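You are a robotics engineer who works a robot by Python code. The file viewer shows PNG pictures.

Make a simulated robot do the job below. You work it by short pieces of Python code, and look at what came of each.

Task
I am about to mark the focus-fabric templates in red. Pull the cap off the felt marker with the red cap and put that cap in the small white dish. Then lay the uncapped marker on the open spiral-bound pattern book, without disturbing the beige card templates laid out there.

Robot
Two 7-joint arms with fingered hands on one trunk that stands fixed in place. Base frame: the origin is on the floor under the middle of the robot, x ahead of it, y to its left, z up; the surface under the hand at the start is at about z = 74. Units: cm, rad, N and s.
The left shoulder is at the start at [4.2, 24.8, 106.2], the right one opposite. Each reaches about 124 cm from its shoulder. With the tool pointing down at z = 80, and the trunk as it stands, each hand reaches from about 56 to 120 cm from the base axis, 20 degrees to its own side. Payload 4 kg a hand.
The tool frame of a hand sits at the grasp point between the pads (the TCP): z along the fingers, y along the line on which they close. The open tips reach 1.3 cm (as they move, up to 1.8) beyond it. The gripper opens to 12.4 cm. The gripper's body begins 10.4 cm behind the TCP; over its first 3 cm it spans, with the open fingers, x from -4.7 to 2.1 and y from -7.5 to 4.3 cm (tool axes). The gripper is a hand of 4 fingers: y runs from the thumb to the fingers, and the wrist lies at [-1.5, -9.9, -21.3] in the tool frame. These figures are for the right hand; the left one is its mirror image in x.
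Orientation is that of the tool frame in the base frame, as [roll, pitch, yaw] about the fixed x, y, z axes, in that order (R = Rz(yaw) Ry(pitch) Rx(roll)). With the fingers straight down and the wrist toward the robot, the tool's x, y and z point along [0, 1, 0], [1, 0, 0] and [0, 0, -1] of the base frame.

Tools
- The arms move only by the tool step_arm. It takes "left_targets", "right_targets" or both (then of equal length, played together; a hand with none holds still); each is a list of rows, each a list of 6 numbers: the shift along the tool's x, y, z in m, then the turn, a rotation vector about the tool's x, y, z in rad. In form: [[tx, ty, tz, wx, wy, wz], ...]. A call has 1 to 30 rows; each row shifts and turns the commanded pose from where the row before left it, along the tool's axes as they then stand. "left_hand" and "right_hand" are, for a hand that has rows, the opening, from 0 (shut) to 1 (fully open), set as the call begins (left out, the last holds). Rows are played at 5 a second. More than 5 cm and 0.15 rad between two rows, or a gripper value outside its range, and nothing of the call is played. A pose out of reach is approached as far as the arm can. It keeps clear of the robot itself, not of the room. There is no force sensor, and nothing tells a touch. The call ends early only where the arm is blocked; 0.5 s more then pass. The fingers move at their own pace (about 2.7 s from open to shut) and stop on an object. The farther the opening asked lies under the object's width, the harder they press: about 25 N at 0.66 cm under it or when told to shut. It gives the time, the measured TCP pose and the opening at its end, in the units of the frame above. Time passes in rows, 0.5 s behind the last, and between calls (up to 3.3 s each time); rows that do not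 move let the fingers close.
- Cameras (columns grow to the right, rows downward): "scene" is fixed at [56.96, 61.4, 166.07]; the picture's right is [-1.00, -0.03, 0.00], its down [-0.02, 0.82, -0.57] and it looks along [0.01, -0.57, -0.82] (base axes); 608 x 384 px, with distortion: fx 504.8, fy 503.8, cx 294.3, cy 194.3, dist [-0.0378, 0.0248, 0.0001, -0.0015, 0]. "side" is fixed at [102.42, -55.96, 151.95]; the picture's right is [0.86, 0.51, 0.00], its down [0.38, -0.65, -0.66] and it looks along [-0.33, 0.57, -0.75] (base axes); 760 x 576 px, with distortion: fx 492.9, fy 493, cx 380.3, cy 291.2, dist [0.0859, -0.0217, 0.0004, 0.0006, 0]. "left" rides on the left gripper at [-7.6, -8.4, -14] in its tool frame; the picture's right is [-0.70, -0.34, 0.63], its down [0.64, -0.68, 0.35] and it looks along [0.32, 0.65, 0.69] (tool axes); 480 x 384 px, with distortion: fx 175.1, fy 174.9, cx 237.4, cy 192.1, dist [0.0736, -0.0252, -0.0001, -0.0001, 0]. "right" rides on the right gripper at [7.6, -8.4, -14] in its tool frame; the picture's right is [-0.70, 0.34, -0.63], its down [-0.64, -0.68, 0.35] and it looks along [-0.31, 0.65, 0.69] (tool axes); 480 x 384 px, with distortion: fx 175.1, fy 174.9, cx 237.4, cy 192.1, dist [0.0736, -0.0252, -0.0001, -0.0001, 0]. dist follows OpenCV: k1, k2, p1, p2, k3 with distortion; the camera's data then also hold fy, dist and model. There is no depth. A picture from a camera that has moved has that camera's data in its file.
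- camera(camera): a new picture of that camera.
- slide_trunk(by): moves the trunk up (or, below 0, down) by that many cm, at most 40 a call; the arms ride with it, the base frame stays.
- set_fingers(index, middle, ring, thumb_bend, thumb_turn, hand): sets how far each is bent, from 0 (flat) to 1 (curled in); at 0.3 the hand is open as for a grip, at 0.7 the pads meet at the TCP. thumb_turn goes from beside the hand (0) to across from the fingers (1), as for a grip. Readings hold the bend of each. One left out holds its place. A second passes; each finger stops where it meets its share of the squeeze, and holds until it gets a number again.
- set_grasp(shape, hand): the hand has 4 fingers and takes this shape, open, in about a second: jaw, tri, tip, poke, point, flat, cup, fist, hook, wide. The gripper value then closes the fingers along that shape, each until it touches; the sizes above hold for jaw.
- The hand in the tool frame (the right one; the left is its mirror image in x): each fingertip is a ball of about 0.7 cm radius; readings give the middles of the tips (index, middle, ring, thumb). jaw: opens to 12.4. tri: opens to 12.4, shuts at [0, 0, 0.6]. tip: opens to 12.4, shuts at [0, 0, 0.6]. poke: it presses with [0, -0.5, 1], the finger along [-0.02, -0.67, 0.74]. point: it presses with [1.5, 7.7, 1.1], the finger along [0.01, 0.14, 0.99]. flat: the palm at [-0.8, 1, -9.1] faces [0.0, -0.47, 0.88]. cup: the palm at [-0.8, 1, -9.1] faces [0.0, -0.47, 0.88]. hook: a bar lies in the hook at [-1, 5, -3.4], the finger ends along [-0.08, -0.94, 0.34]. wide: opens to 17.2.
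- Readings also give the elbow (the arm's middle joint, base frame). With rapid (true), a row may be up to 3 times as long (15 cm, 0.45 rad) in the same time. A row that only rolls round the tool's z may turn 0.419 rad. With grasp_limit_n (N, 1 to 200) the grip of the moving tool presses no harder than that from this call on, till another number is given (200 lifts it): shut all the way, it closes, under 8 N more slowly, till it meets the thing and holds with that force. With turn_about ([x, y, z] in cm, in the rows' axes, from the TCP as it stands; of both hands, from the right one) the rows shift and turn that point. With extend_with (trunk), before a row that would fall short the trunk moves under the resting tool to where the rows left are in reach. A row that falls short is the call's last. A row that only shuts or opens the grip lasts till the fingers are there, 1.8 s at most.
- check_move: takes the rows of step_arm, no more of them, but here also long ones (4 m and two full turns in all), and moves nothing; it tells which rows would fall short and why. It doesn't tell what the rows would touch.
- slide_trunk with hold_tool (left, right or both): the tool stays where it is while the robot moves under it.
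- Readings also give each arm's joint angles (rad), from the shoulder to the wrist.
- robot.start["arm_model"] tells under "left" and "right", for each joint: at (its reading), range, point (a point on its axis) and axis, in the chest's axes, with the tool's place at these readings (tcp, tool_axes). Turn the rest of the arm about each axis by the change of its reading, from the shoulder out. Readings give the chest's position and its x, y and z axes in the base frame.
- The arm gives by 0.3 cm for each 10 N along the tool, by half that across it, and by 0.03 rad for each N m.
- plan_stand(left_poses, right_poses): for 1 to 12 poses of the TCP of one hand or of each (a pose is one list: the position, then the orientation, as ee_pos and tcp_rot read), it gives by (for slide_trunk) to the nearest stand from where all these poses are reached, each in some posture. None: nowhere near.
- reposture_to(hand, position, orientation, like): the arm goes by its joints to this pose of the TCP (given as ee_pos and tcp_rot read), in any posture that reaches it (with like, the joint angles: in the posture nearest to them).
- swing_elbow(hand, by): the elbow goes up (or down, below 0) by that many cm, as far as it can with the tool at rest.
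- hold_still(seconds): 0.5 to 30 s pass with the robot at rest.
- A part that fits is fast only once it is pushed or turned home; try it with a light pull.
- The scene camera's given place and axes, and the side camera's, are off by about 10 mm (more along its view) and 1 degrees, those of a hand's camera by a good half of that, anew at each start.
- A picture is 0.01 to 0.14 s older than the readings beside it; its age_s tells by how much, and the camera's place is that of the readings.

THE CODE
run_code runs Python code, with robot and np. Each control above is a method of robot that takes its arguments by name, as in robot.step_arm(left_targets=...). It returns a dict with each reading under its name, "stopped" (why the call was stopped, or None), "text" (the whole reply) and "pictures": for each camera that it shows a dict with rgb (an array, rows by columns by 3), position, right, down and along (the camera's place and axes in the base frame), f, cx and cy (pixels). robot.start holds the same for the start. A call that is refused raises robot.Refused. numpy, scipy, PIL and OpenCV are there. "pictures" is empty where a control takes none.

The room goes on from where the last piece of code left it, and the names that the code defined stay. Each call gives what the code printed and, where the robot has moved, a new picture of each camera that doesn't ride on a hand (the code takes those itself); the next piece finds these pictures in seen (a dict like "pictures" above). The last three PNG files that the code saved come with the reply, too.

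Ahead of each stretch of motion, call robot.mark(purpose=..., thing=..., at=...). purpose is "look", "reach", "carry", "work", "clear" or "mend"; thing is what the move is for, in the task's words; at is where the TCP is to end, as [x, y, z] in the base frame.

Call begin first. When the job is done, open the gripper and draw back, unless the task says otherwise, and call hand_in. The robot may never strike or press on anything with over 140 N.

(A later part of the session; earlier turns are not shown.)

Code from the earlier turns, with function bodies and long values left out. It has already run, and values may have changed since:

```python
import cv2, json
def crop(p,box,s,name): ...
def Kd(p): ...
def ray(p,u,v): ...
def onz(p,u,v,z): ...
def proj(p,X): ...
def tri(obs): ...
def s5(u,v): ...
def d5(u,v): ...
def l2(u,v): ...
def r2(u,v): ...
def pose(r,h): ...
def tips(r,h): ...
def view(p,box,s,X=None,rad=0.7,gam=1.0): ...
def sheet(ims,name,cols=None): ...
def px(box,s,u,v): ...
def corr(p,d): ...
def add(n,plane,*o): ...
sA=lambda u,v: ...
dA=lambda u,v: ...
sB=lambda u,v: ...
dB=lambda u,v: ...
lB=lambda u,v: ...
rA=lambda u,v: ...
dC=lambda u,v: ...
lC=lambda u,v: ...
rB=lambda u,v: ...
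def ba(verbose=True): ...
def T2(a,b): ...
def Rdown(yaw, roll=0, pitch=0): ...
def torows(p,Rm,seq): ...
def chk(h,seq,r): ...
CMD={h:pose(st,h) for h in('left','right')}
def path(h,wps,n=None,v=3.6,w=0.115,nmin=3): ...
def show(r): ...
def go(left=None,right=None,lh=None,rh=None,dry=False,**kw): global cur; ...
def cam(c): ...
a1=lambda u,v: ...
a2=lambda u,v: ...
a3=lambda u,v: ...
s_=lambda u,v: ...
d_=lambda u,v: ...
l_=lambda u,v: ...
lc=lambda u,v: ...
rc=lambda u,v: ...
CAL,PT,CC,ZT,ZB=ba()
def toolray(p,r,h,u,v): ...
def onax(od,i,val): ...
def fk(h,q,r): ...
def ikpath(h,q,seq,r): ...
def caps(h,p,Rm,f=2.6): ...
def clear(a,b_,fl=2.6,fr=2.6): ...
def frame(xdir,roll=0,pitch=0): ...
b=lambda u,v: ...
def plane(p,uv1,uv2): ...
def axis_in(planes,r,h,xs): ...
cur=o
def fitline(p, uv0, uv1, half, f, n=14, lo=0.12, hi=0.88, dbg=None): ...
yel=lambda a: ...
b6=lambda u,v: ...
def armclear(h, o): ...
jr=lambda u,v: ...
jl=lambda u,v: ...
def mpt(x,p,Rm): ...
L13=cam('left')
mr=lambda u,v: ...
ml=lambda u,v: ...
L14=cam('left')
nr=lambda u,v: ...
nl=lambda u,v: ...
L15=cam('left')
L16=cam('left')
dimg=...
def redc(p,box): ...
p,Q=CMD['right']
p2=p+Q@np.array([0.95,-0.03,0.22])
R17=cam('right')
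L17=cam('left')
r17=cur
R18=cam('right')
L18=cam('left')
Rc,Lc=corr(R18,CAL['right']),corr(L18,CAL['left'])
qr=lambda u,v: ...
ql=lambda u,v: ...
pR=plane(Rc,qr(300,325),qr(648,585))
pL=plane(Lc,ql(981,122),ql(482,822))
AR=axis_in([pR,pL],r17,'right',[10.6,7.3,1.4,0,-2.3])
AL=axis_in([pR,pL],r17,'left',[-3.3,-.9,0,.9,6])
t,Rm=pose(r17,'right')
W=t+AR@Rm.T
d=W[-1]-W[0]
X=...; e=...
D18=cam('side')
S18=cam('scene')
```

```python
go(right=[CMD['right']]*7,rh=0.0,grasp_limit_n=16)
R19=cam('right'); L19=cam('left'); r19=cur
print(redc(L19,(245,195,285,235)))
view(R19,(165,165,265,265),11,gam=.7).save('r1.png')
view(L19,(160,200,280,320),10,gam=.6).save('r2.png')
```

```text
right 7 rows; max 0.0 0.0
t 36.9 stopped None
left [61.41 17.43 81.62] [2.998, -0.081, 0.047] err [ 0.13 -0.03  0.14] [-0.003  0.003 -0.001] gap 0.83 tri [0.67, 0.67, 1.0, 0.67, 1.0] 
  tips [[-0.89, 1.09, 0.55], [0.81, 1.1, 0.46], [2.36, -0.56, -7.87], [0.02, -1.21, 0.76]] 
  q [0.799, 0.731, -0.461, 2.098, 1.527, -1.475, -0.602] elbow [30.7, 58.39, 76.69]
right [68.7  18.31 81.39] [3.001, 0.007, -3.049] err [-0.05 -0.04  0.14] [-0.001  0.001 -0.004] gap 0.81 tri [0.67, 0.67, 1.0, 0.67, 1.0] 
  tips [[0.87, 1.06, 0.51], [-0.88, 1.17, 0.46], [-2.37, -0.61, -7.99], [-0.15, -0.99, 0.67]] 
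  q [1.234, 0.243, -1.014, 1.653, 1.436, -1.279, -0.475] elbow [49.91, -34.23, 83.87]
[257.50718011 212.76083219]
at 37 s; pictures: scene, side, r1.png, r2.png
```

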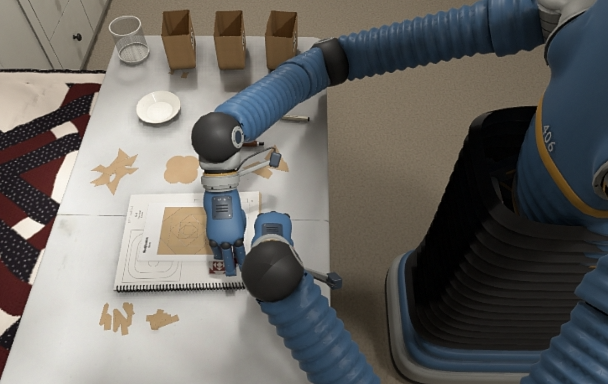

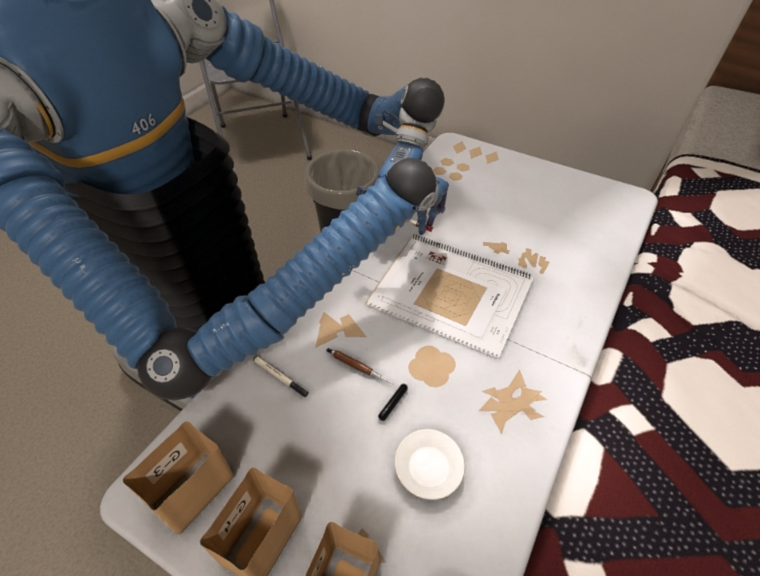

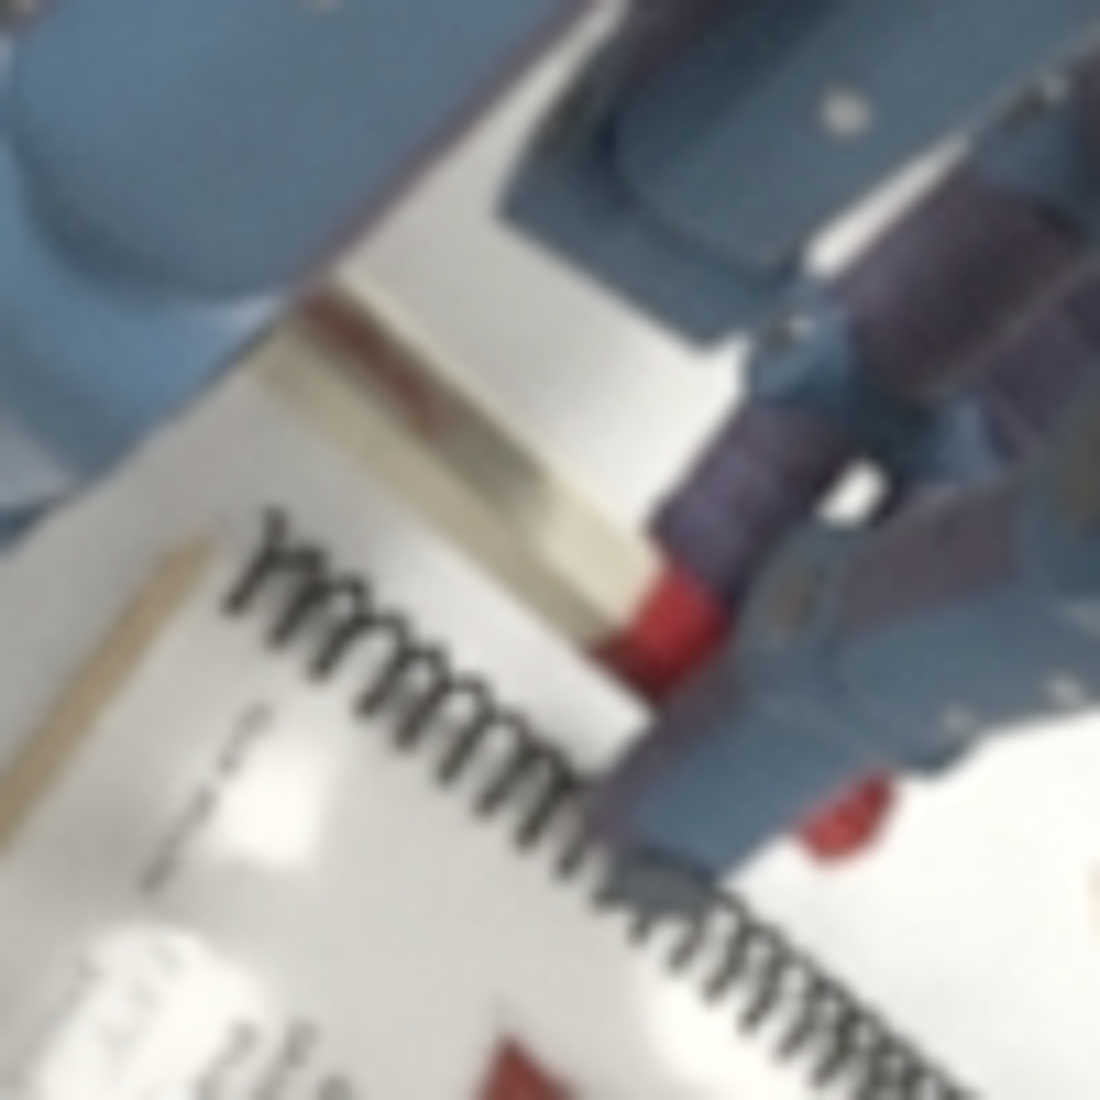

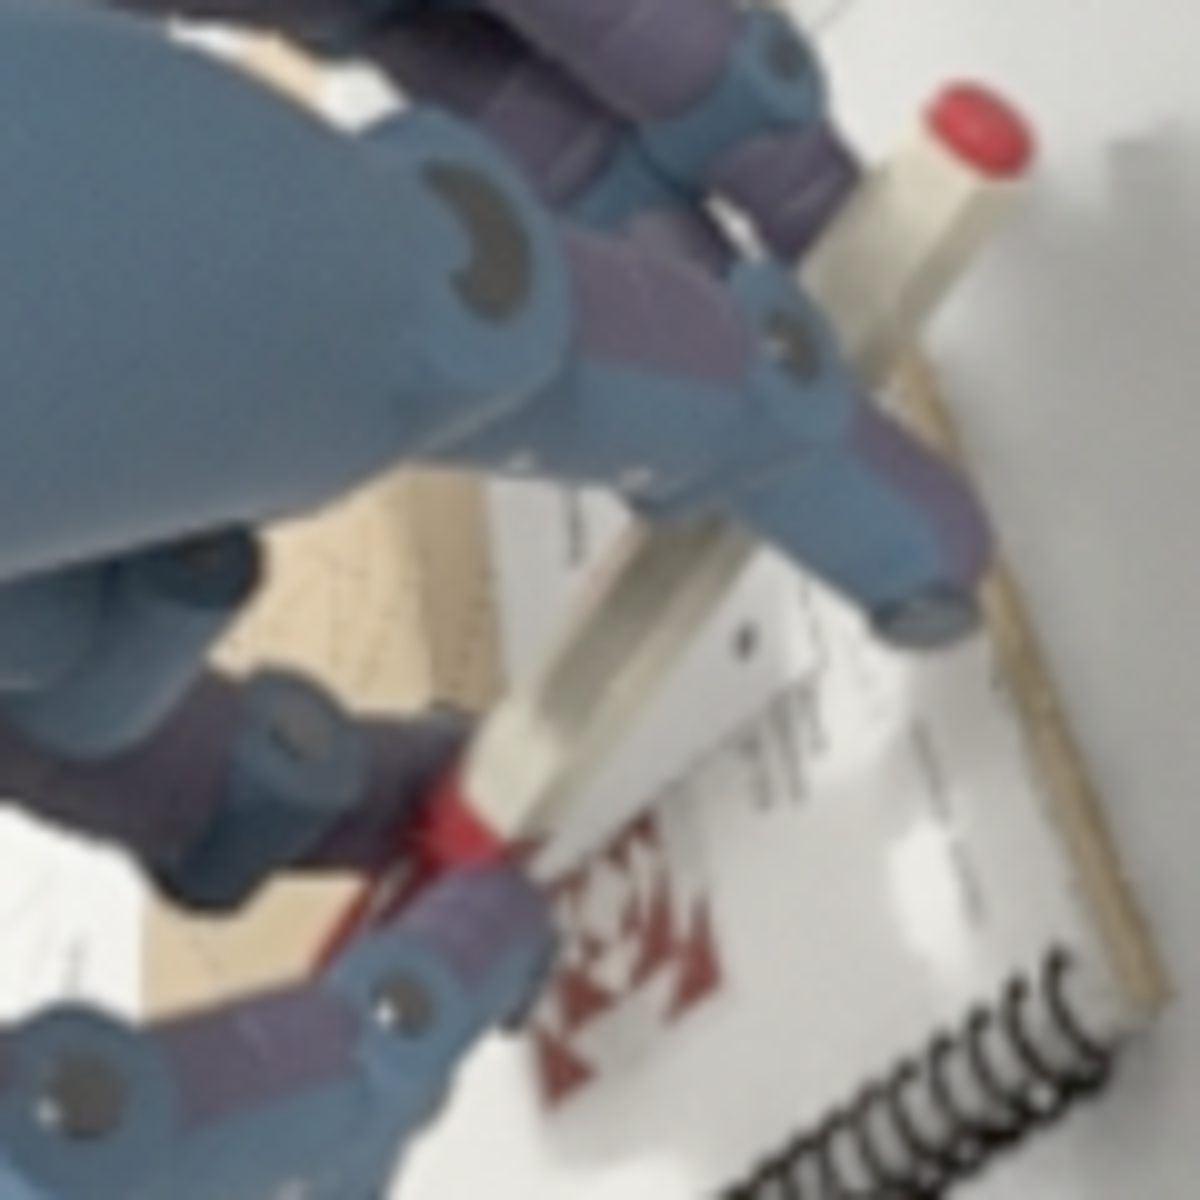

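```python
R19=cam('right'); L19=cam('left'); print(redc(L19,(245,195,285,235)))
Rc,Lc=corr(R19,CAL['right']),corr(L19,CAL['left'])
pR=plane(Rc,qr(288,323),qr(630,603)); pL=plane(Lc,ql(980,129),ql(492,805))
AR=axis_in([pR,pL],r19,'right',[10.6,7.3,1.4,0,-2.3]); AL=axis_in([pR,pL],r19,'left',[-3.3,-.9,0,.9,6]); print(AR,AL,sep='\n')
t,Rm=pose(r19,'right'); W=t+AR@Rm.T; d=W[-1]-W[0]; print(W,d/np.linalg.norm(d))
X,e=tri([(Rc,*qr(630,603)),(Lc,*ql(492,805))]); print('joint',X,((X-t)@Rm).round(2),e)
```

```text
[257.51003114 212.74522717]
[[ 1.06e+01 -8.40e-01 -9.90e-01]
 [ 7.30e+00 -5.70e-01 -5.70e-01]
 [ 1.40e+00 -1.00e-01  1.70e-01]
 [ 0.00e+00  1.00e-02  3.40e-01]
 [-2.30e+00  2.00e-01  6.30e-01]]
[[-3.3   1.04 -0.7 ]
 [-0.9   0.63 -0.3 ]
 [ 0.    0.48 -0.15]
 [ 0.9   0.33  0.  ]
 [ 6.   -0.54  0.85]]
[[58.22938072 16.36310203 82.17830211]
 [61.48763929 16.99325179 81.82339036]
 [67.31425433 18.10580749 81.19786892]
 [68.69701595 18.36751598 81.05476425]
 [70.96777173 18.80812135 80.81035659]] [ 0.97665684  0.18746048 -0.10488086]
joint [67.16 18.15 81.24] [ 1.55 -0.04  0.14] [0.11, 0.11]
at 37 s; pictures: none, as the robot has not moved
```

```python
ud=np.array([0.978,0.185,-0.10]); ud/=np.linalg.norm(ud)
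P0,Q0=CMD['right']
robot.mark(purpose='work',thing='red cap, pulled off the felt marker',at=(P0+ud*4).round(1).tolist())
go(right=path('right',[(P0+ud*1.1+[0,0,-.22],Q0)],n=3))
R20=cam('right'); L20=cam('left'); r20=cur
print(redc(L20,(245,195,285,235)))
view(R20,(165,165,265,265),11,gam=.7).save('s1.png')
view(L20,(160,200,280,320),10,gam=.6).save('s2.png')
```

```text
right 3 rows; max 0.005 0.0
t 38.0 stopped None
left [61.4  17.42 81.62] [3.0, -0.081, 0.047] err [ 0.12 -0.04  0.14] [-0.001  0.003 -0.001] gap 0.83 tri [0.67, 0.68, 1.0, 0.67, 1.0] 
  tips [[-0.78, 1.07, 0.56], [0.75, 0.99, 0.54], [2.36, -0.56, -7.87], [0.02, -1.21, 0.76]] 
  q [0.799, 0.733, -0.461, 2.098, 1.525, -1.475, -0.6] elbow [30.67, 58.28, 76.66]
right [69.9  18.53 81.04] [3.003, 0.005, -3.048] err [ 0.08 -0.02  0.12] [ 0.001  0.003 -0.005] gap 0.56 tri [0.67, 0.68, 1.0, 0.69, 1.0] 
  tips [[0.87, 1.06, 0.51], [-0.87, 1.01, 0.34], [-2.37, -0.61, -7.99], [-0.05, -0.88, 0.73]] 
  q [1.237, 0.232, -1.014, 1.62, 1.442, -1.279, -0.497] elbow [50.18, -33.94, 83.75]
[257.08523661 212.12533117]
at 38 s; pictures: scene, side, s1.png, s2.png
```

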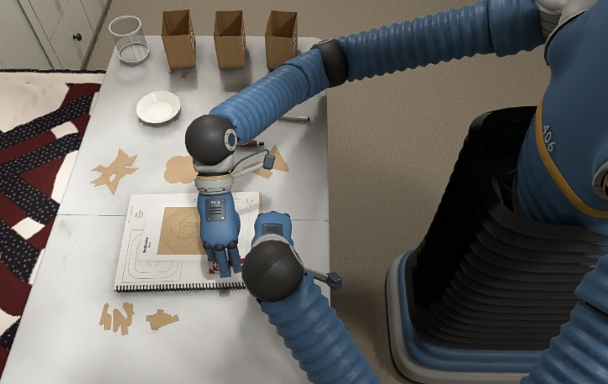

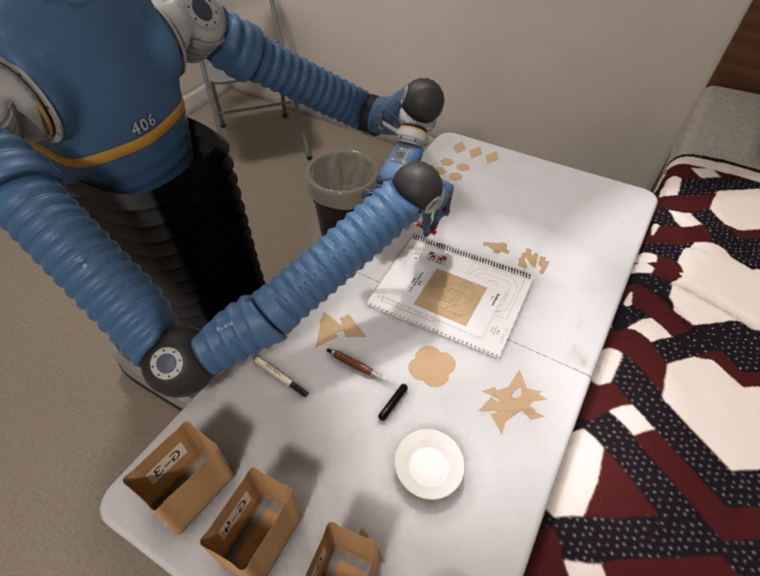

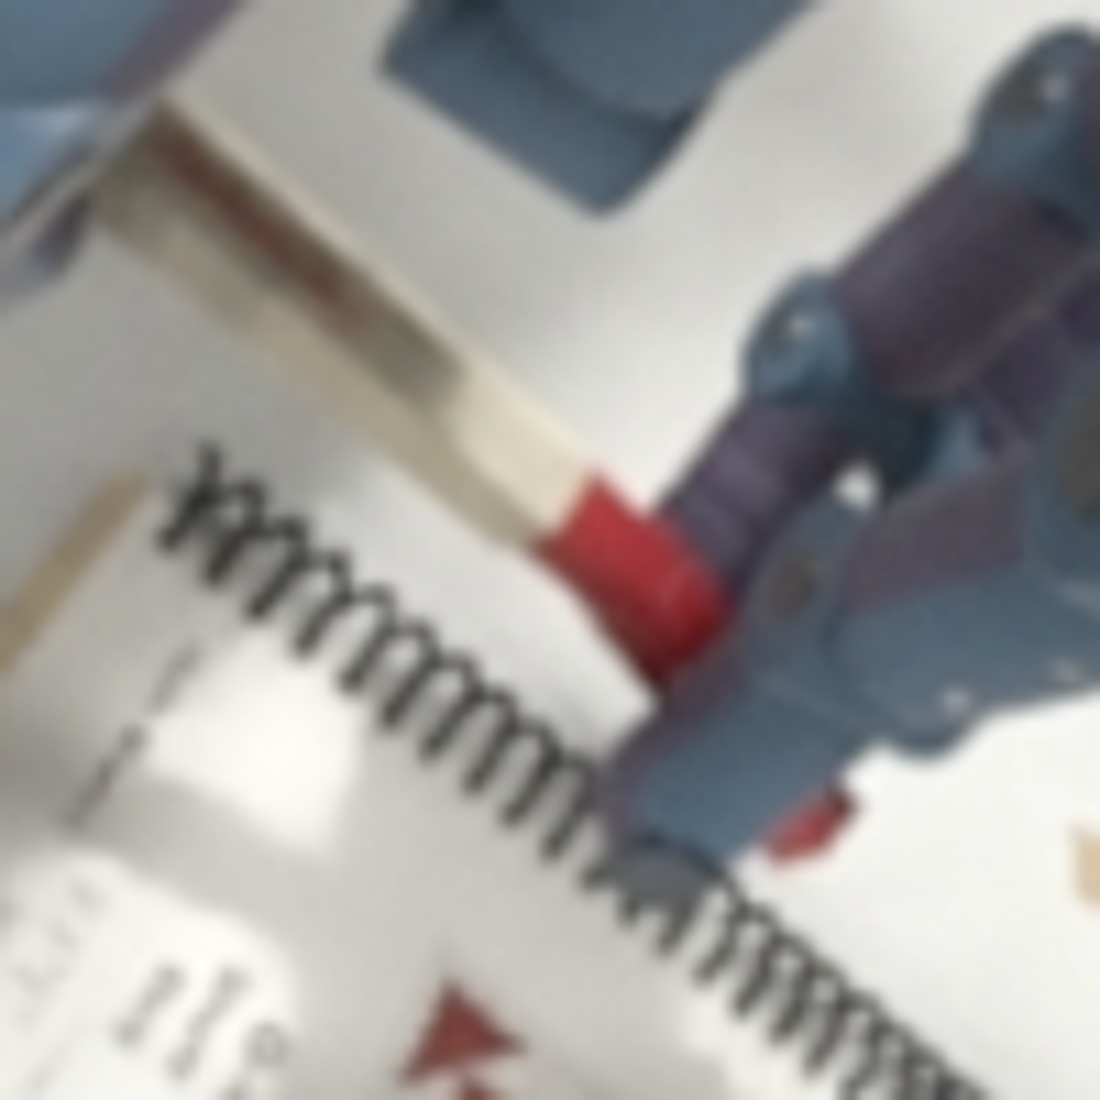

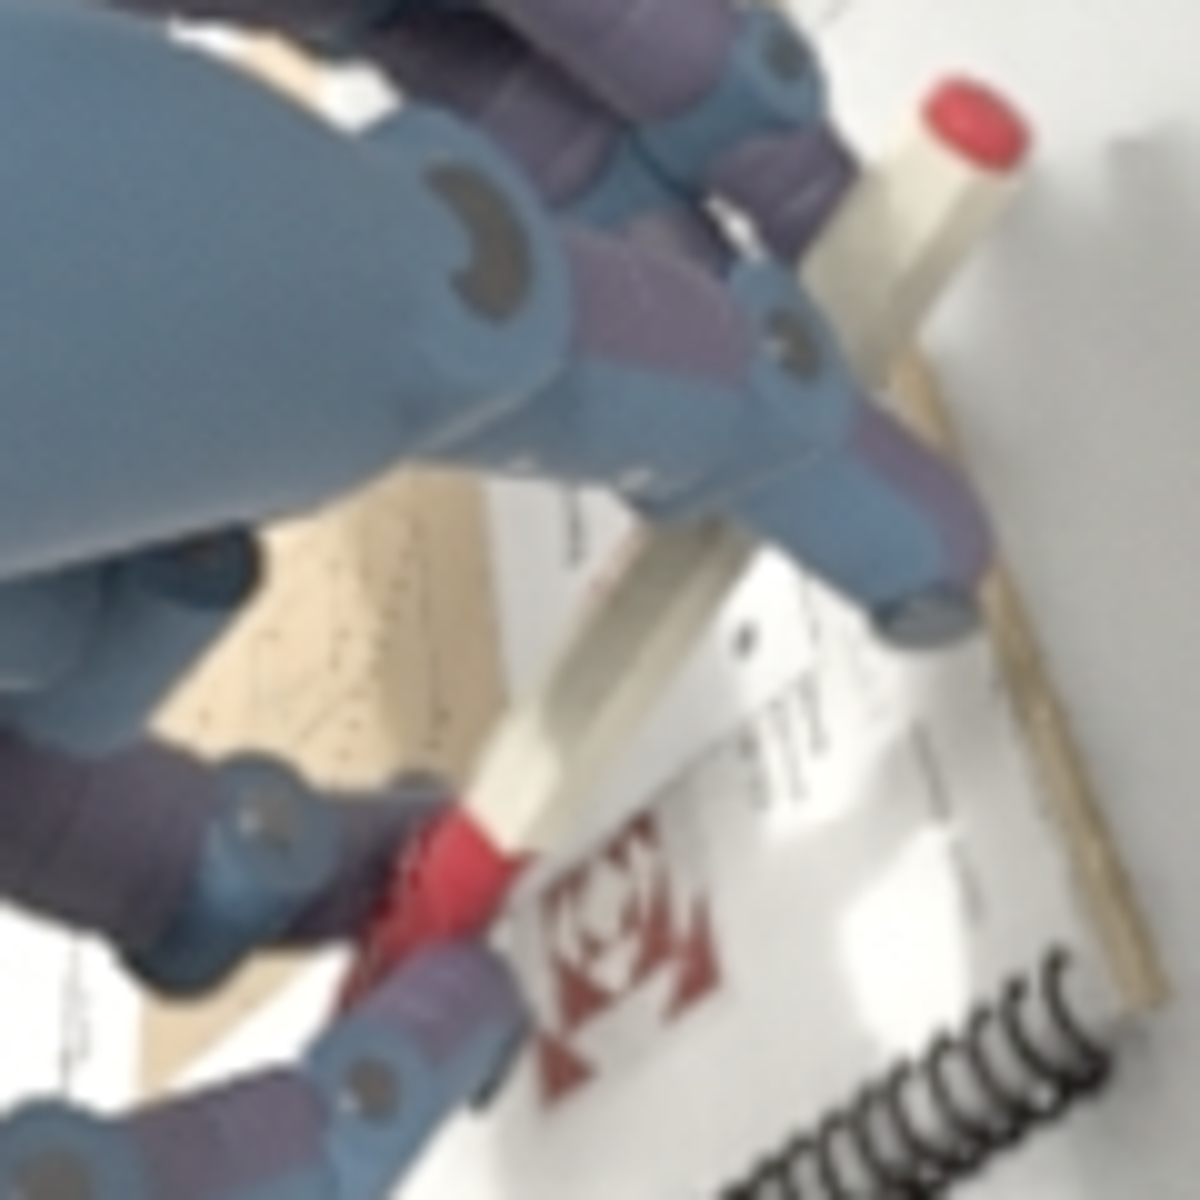

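```python
def avg(c,n=4):
    ps=[cam(c) for _ in range(n)]; p=dict(ps[0]); p['rgb']=np.mean([q['rgb'].astype(float)*ps[0]['rgb'].mean()/q['rgb'].mean() for q in ps],0).clip(0,255).astype(np.uint8); return p
R20=avg('right');L20=avg('left');D20=avg('side');S20=avg('scene')
sheet([view(R19,(198,195,252,250),16,gam=.6),view(R20,(198,195,252,250),16,gam=.6)],'t1.png')
sheet([view(L19,(182,262,230,312),18,gam=.55),view(L20,(182,262,230,312),18,gam=.55)],'t2.png')
sheet([view(D18,(400,205,450,245),16,gam=.7),view(D20,(400,205,450,245),16,gam=.7)],'t3.png')
```

```text
at 38 s; pictures: t1.png, t2.png, t3.png
```

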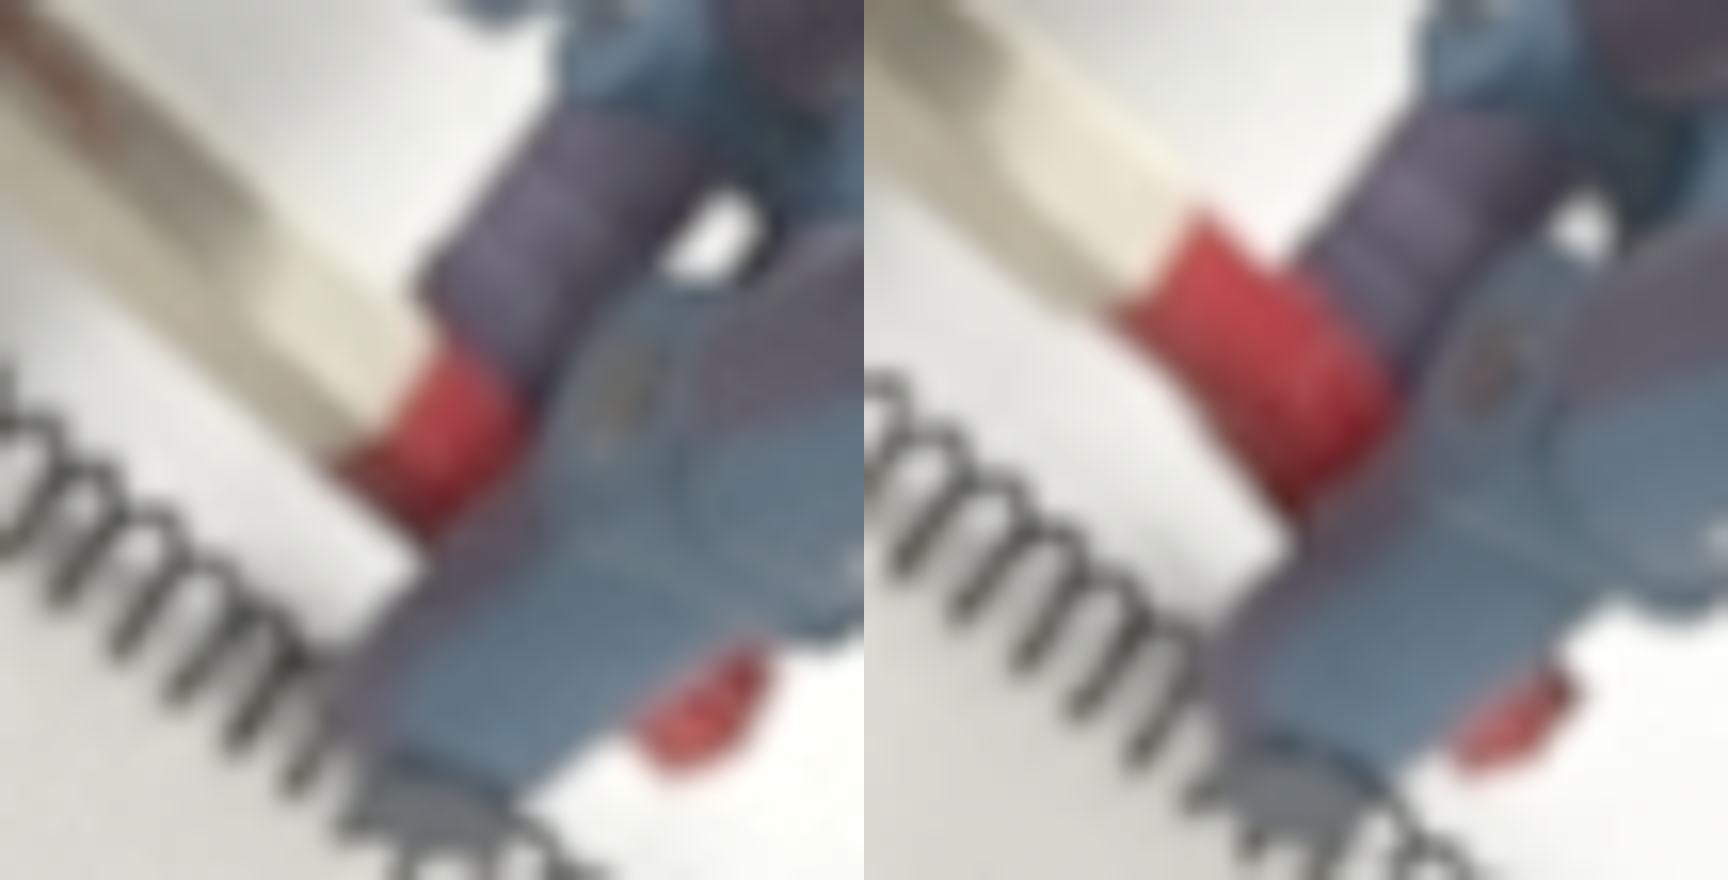

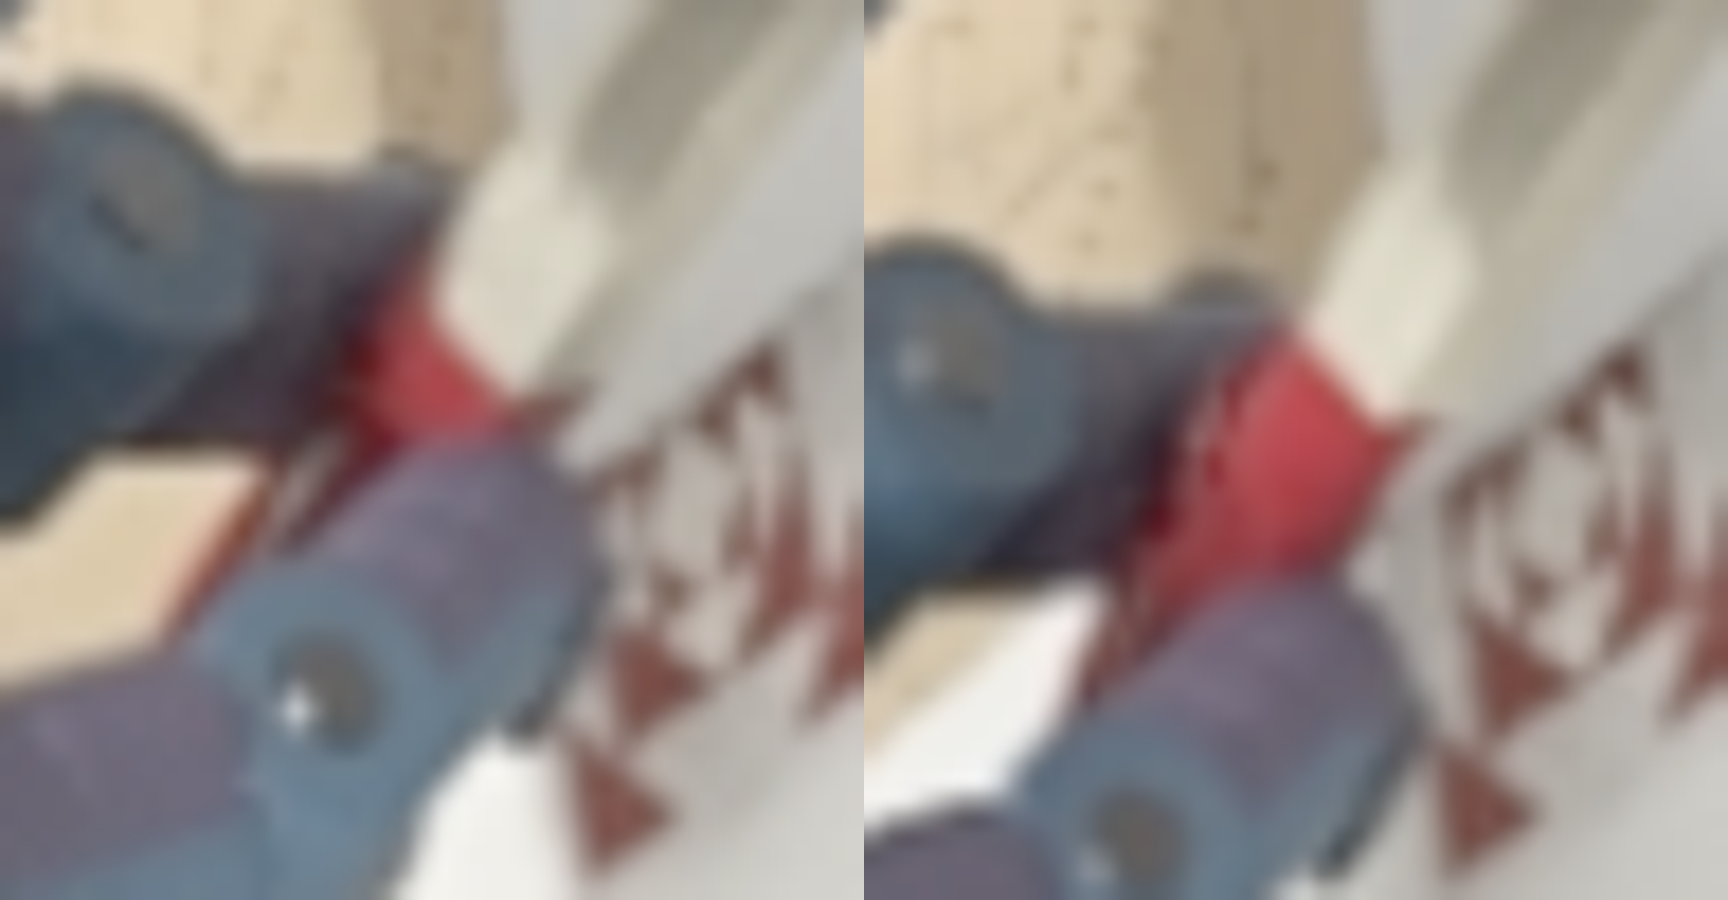

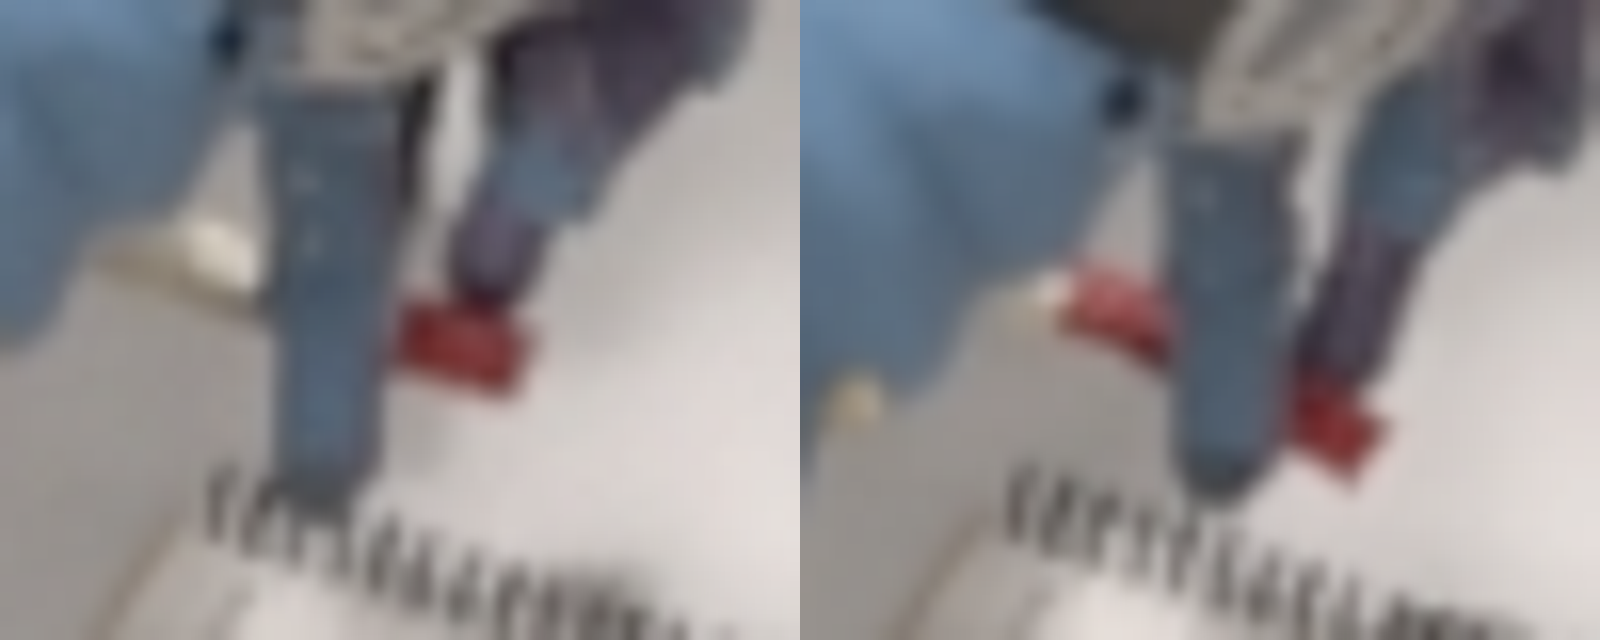

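```python
P1,Q1=CMD['right']
sr=[(P1,Q1)]+path('right',[(P1+ud*2.4,Q1)],n=5)
go(left=[CMD['left']]*len(sr),right=sr,lh=0.0,rh=0.0,grasp_limit_n=8)
R21=cam('right'); L21=cam('left'); r21=cur
print(redc(L21,(245,195,285,235)))
view(R21,(155,155,265,265),10,gam=.7).save('u1.png')
view(L21,(150,200,280,330),9,gam=.6).save('u2.png')
```

```text
left 6 rows; max 0.0 0.0
right 6 rows; max 0.006 0.0
t 39.5 stopped None
left [61.41 17.43 81.62] [3.0, -0.082, 0.052] err [ 0.13 -0.03  0.14] [-0.001  0.005 -0.005] gap 0.79 tri [0.67, 0.68, 1.0, 0.67, 1.0] 
  tips [[-0.98, 1.12, 0.52], [0.9, 0.96, 0.39], [2.36, -0.56, -7.87], [0.02, -1.21, 0.76]] 
  q [0.799, 0.733, -0.461, 2.098, 1.525, -1.475, -0.6] elbow [30.67, 58.28, 76.66]
right [72.13 18.89 80.87] [3.003, 0.005, -3.048] err [-0.04 -0.1   0.19] [ 0.001  0.003 -0.005] gap 0.74 tri [0.67, 0.68, 1.0, 0.67, 1.0] 
  tips [[0.87, 1.06, 0.51], [-0.85, 1.0, 0.51], [-2.37, -0.61, -7.99], [-0.05, -0.93, 0.72]] 
  q [1.25, 0.209, -1.007, 1.55, 1.452, -1.281, -0.545] elbow [51.0, -32.71, 84.49]
[257.0926935  211.70783549]
at 40 s; pictures: scene, side, u1.png, u2.png
```

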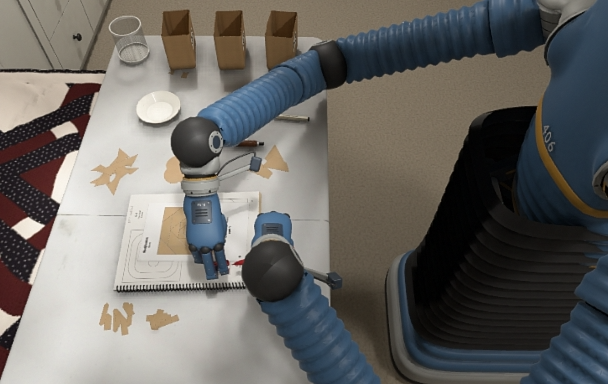

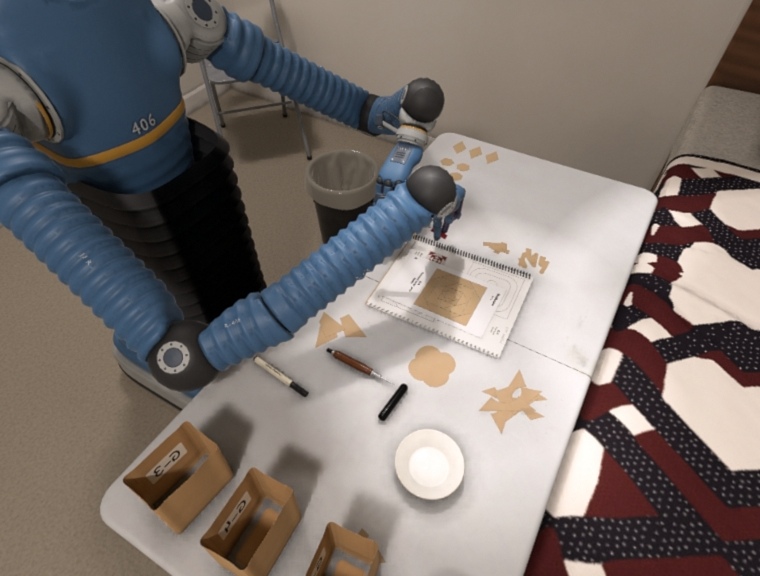

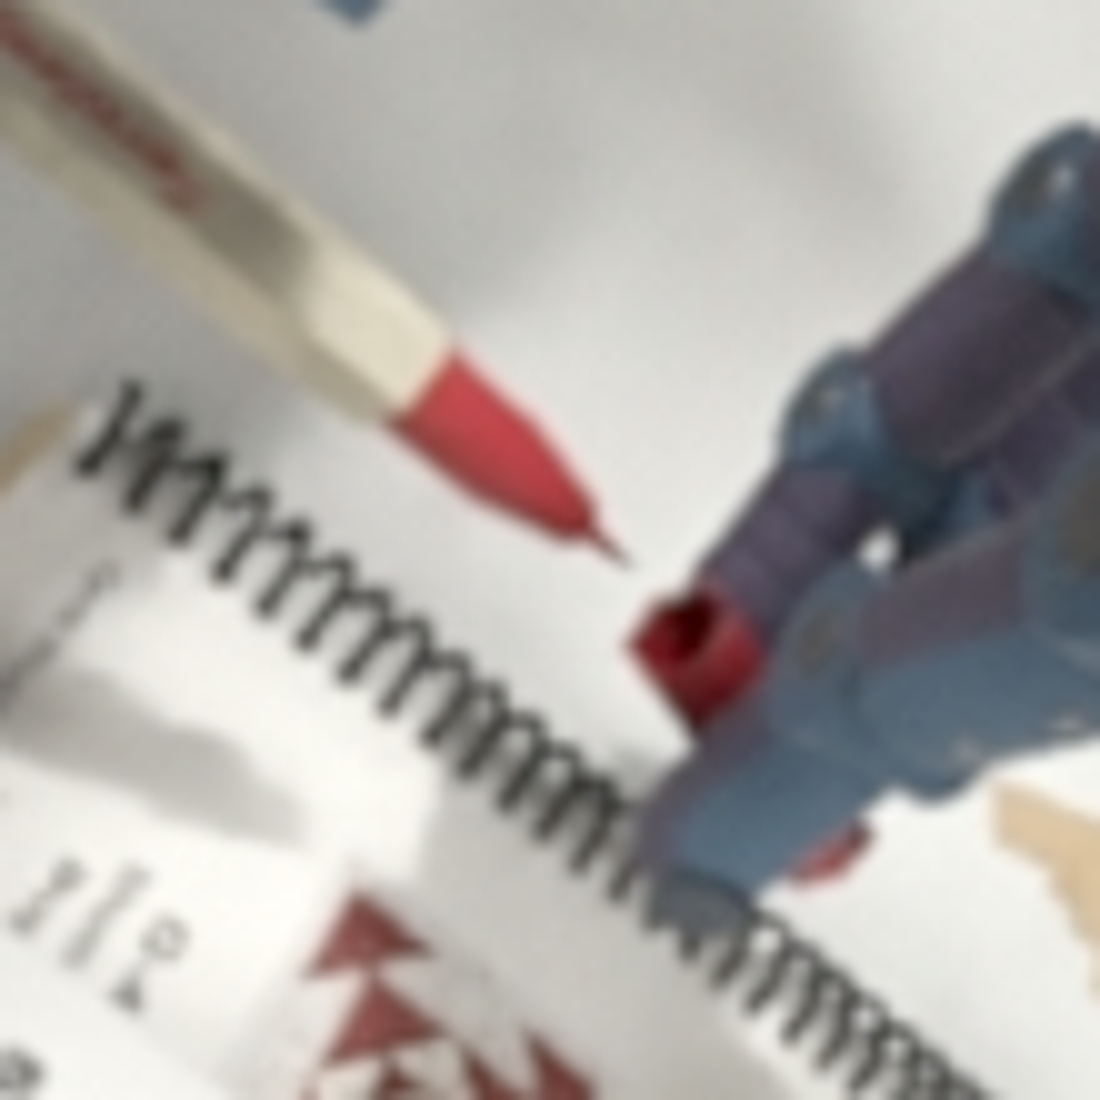

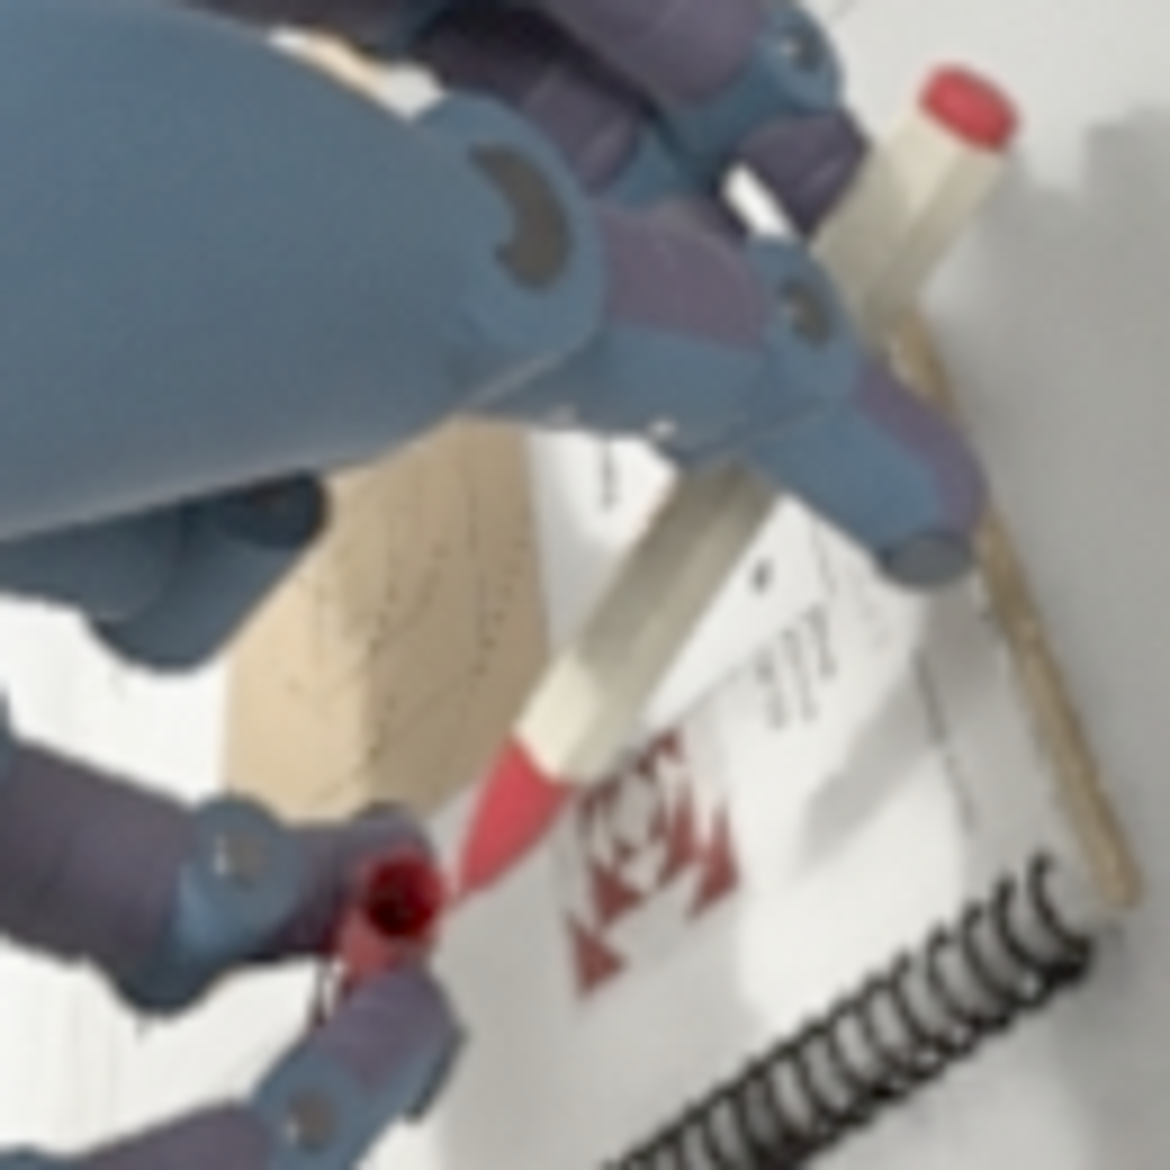

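```python
R22=cam('right'); L22=cam('left'); D22=cam('side')
print(redc(R21,(215,210,235,230)),redc(R22,(215,210,235,230)),redc(L22,(245,195,285,235)))
Rc,Lc=corr(R22,CAL['right']),corr(L22,CAL['left'])
ur=lambda u,v:px((155,155),10,u,v); ul=lambda u,v:px((150,200),9,u,v)
t,Rm=pose(r21,'right'); tl,Rl=pose(r21,'left')
X,e=tri([(Rc,*ur(675,628)),(Lc,*ul(402,895))]); mouth=(X-t)@Rm; print('mouth',mouth.round(2),e)
od=toolray(R22,r21,'right',*ur(822,842)); 
for z in(.5,1,1.5,2,2.5): q=onax(od,2,z); print(q,np.linalg.norm(q-mouth).round(2))
for n,a,b_ in [('nib',(632,563),(447,912)),('joint',(424,385),(540,762))]:
    X,e=tri([(Rc,*ur(*a)),(Lc,*ul(*b_))]); print(n,X,((X-tl)@Rl).round(2),e)
pR=plane(Rc,ur(20,75),ur(632,563)); pL=plane(Lc,ul(968,106),ul(447,912))
AL=axis_in([pR,pL],r21,'left',[-3.3,0,6,8.8]); print(AL)
print('dish',tri([(CC['S0'],*sB(342,536)[1]),(CC['D0'],*dB(799,697)[1])]),tri([(CC['S0'],*sB(349,551)[1]),(CC['D0'],*dB(797,707)[1])]))
for yaw,roll in [(185,-8),(160,-5),(140,0),(120,0),(140,10)]:
    Rd=Rdown(yaw,roll)
    s_=path('right',[([73,2,84],Rdown((185*2+yaw)/3,-5)),([85,-19,83],Rdown(yaw+5,roll)),([92.5,-25.5,80],Rd),([92.5,-25.5,77],Rd)])
    o=ikpath('right',cur['right_joint angles'],s_,cur); print(yaw,roll,len(s_),armclear('right',o),o[-1][1][3].round(1),o[-1][1][5].round(1),o[-1][0].round(2))
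view(corr(D22,CAL['side']),(415,210,465,255),16,np.vstack([tips(r21,'right'),t+Rm@mouth]),rad=.6,gam=.7).save('v1.png')
```

```text
[224.37573816 220.05977424] [224.40503346 220.0898195 ] [257.0862815  211.70208889]
mouth [ 1.94  0.09 -0.23] [0.03, 0.03]
[-0.86 -0.29  0.5 ] 2.92
[-1.16  0.02  1.  ] 3.34
[-1.47  0.32  1.5 ] 3.83
[-1.78  0.62  2.  ] 4.37
[-2.08  0.93  2.5 ] 4.93
nib [69.56 19.18 80.91] [ 8.14 -1.51  1.18] [0.04, 0.04]
joint [66.95 18.64 81.34] [ 5.55 -1.02  0.6 ] [0.13, 0.13]
[[-3.3   0.99 -0.9 ]
 [ 0.    0.28 -0.3 ]
 [ 6.   -1.01  0.8 ]
 [ 8.8  -1.62  1.32]]
dish (array([ 92.49, -25.43,  76.08]), [0.05, 0.05]) (array([ 92.43, -25.43,  75.03]), [0.0, 0.0])
185 -8 21 [ 4.1 -0.1] [ 48.4 -47.4  89.7] [ 95.1 -38.1  96.7] [ 1.31  0.5  -0.83  0.96  1.73 -1.59 -1.32]
160 -5 21 [ 4.1 -0.9] [ 45.1 -51.5  87.6] [ 89.9 -37.   97.4] [ 1.24  0.59 -0.82  1.2   1.56 -1.32 -0.84]
140 0 21 [ 4.1 -0.1] [ 44.3 -52.9  87.8] [ 87.3 -34.1  98.3] [ 1.24  0.63 -0.87  1.31  1.32 -1.23 -0.4 ]
120 0 21 [4.1 0.1] [ 43.3 -53.8  87.3] [ 84.7 -31.7  98.3] [ 1.22  0.65 -0.89  1.41  1.08 -1.19  0.04]
140 10 21 [4.  1.6] [ 46.8 -50.7  90.4] [ 89.8 -31.1  99.7] [ 1.32  0.58 -0.95  1.23  1.29 -1.36 -0.37]
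at 40 s; pictures: v1.png
```

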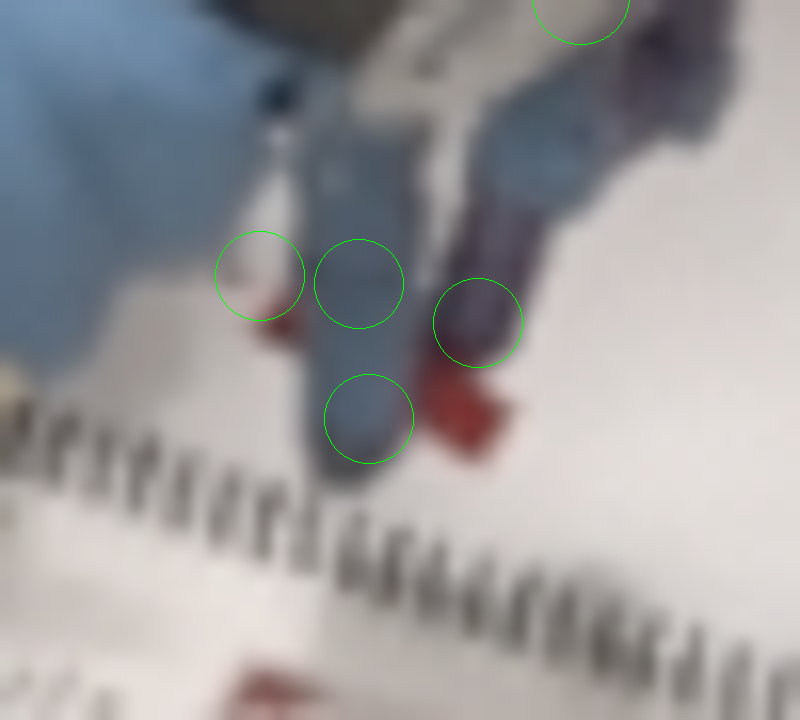

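```python
DC=np.array([92.46,-25.43]); capc_t=np.array([.2,.17,.6])
for yaw,roll,pitch in [(150,15,0),(150,15,-12),(150,22,-12),(165,20,-12),(135,20,-12),(180,15,-12),(180,22,-12),(165,20,0)]:
    Rd=Rdown(yaw,roll,pitch); Gd=np.r_[DC,76.2]-Rd@capc_t
    s_=path('right',[([74,2,84],Rdown((185*2+yaw)/3,(roll-16)/3+2,pitch/3)),([85,-19,83.5],Rdown(yaw+4,roll-2,pitch*.9)),(Gd+[0,0,3.5],Rd),(Gd,Rd)])
    o=ikpath('right',cur['right_joint angles'],s_,cur); print(yaw,roll,pitch,len(s_),armclear('right',o),o[-1][1][3].round(1),o[-1][1][5].round(1),o[-1][0].round(2),min(clear(CMD['left'],b_,.95,.95) for b_ in s_))
```

```text
150 15 0 21 [4.1 2.4] [ 48.4 -48.8  92. ] [ 91.9 -29.8 100. ] [ 1.37  0.54 -1.01  1.15  1.34 -1.44 -0.56] (4.2, 3, 17)
150 15 -12 21 [4.1 2.3] [ 46.8 -51.1  91.2] [ 87.9 -27.5  99.9] [ 1.34  0.59 -1.03  1.31  1.2  -1.35 -0.55] (4.2, 3, 17)
150 22 -12 21 [4.1 2.7] [ 48.4 -49.3  92.8] [ 89.4 -25.  100.2] [ 1.39  0.55 -1.1   1.26  1.17 -1.44 -0.55] (4.1, 3, 17)
165 20 -12 21 [4.1 2.6] [ 47.8 -50.   92.2] [ 89.1 -26.6 100.1] [ 1.38  0.57 -1.07  1.27  1.27 -1.42 -0.82] (4.2, 3, 17)
135 20 -12 21 [4.1 2.7] [ 48.3 -49.4  92.5] [ 89.  -24.8 100.1] [ 1.39  0.56 -1.09  1.27  1.09 -1.43 -0.27] (4.1, 3, 17)
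180 15 -12 21 [4.1 2.1] [ 47.2 -50.6  91.2] [ 89.6 -29.5  99.9] [ 1.34  0.58 -1.    1.25  1.4  -1.43 -1.12] (4.1, 4, 2)
180 22 -12 21 [4.1 2.6] [ 48.1 -49.8  92.5] [ 89.6 -26.6 100.2] [ 1.38  0.56 -1.07  1.25  1.33 -1.47 -1.09] (4.1, 4, 2)
165 20 0 21 [4.1 2.6] [ 49.9 -46.8  93.4] [ 93.6 -27.8 100.2] [ 1.41  0.5  -1.06  1.09  1.38 -1.54 -0.81] (4.2, 3, 17)
at 40 s; pictures: none, as the robot has not moved
```

```python
yaw,roll,pitch=160,15,-10
Rd=Rdown(yaw,roll,pitch); Gd=np.r_[DC,76.2]-Rd@capc_t
s_=path('right',[([74,2,84],Rdown(177,3,-3)),([85,-19,83.5],Rdown(yaw+4,roll-1,pitch*.9)),(Gd+[0,0,3.2],Rd)],n=24)
robot.mark(purpose='carry',thing='red cap, into the small white dish',at=Gd.round(1).tolist())
go(right=s_)
R23=cam('right'); L23=cam('left'); r23=cur
print(redc(R23,(215,210,235,230)),redc(L23,(245,195,285,235)))
th=np.linspace(0,2*np.pi,16,endpoint=False); ring=lambda r,z:np.c_[DC[0]+r*np.cos(th),DC[1]+r*np.sin(th),np.full(16,z)]
view(corr(R23,CAL['right']),(140,140,320,310),7,np.vstack([ring(5.5,76.05),ring(3.2,74.9)]),rad=.06,gam=1.6).save('w1.png')
```

```text
right 24 rows; max 0.03 0.042
t 44.8 stopped None
left [61.28 17.35 81.63] [3.0, -0.082, 0.052] err [ 0.   -0.11  0.15] [-0.001  0.005 -0.005] gap 0.79 tri [0.67, 0.68, 1.0, 0.67, 1.0] 
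  tips [[-0.98, 1.12, 0.52], [0.75, 1.06, 0.52], [2.36, -0.56, -7.87], [0.02, -1.21, 0.76]] 
  q [0.798, 0.73, -0.452, 2.1, 1.525, -1.48, -0.602] elbow [30.59, 58.33, 76.15]
right [ 92.63 -25.6   80.29] [-2.875, 0.169, 2.841] err [ 0.08 -0.14  0.24] [ 0.    -0.001 -0.003] gap 0.66 tri [0.67, 0.68, 1.0, 0.68, 1.0] 
  tips [[0.87, 1.06, 0.51], [-0.85, 1.0, 0.51], [-2.37, -0.61, -7.99], [0.08, -0.97, 0.7]] 
  q [1.395, 0.59, -1.021, 1.286, 1.312, -1.422, -0.724] elbow [47.32, -51.02, 93.2]
[224.04081607 219.90964866] [256.68279762 211.61464477]
at 45 s; pictures: scene, side, w1.png
```

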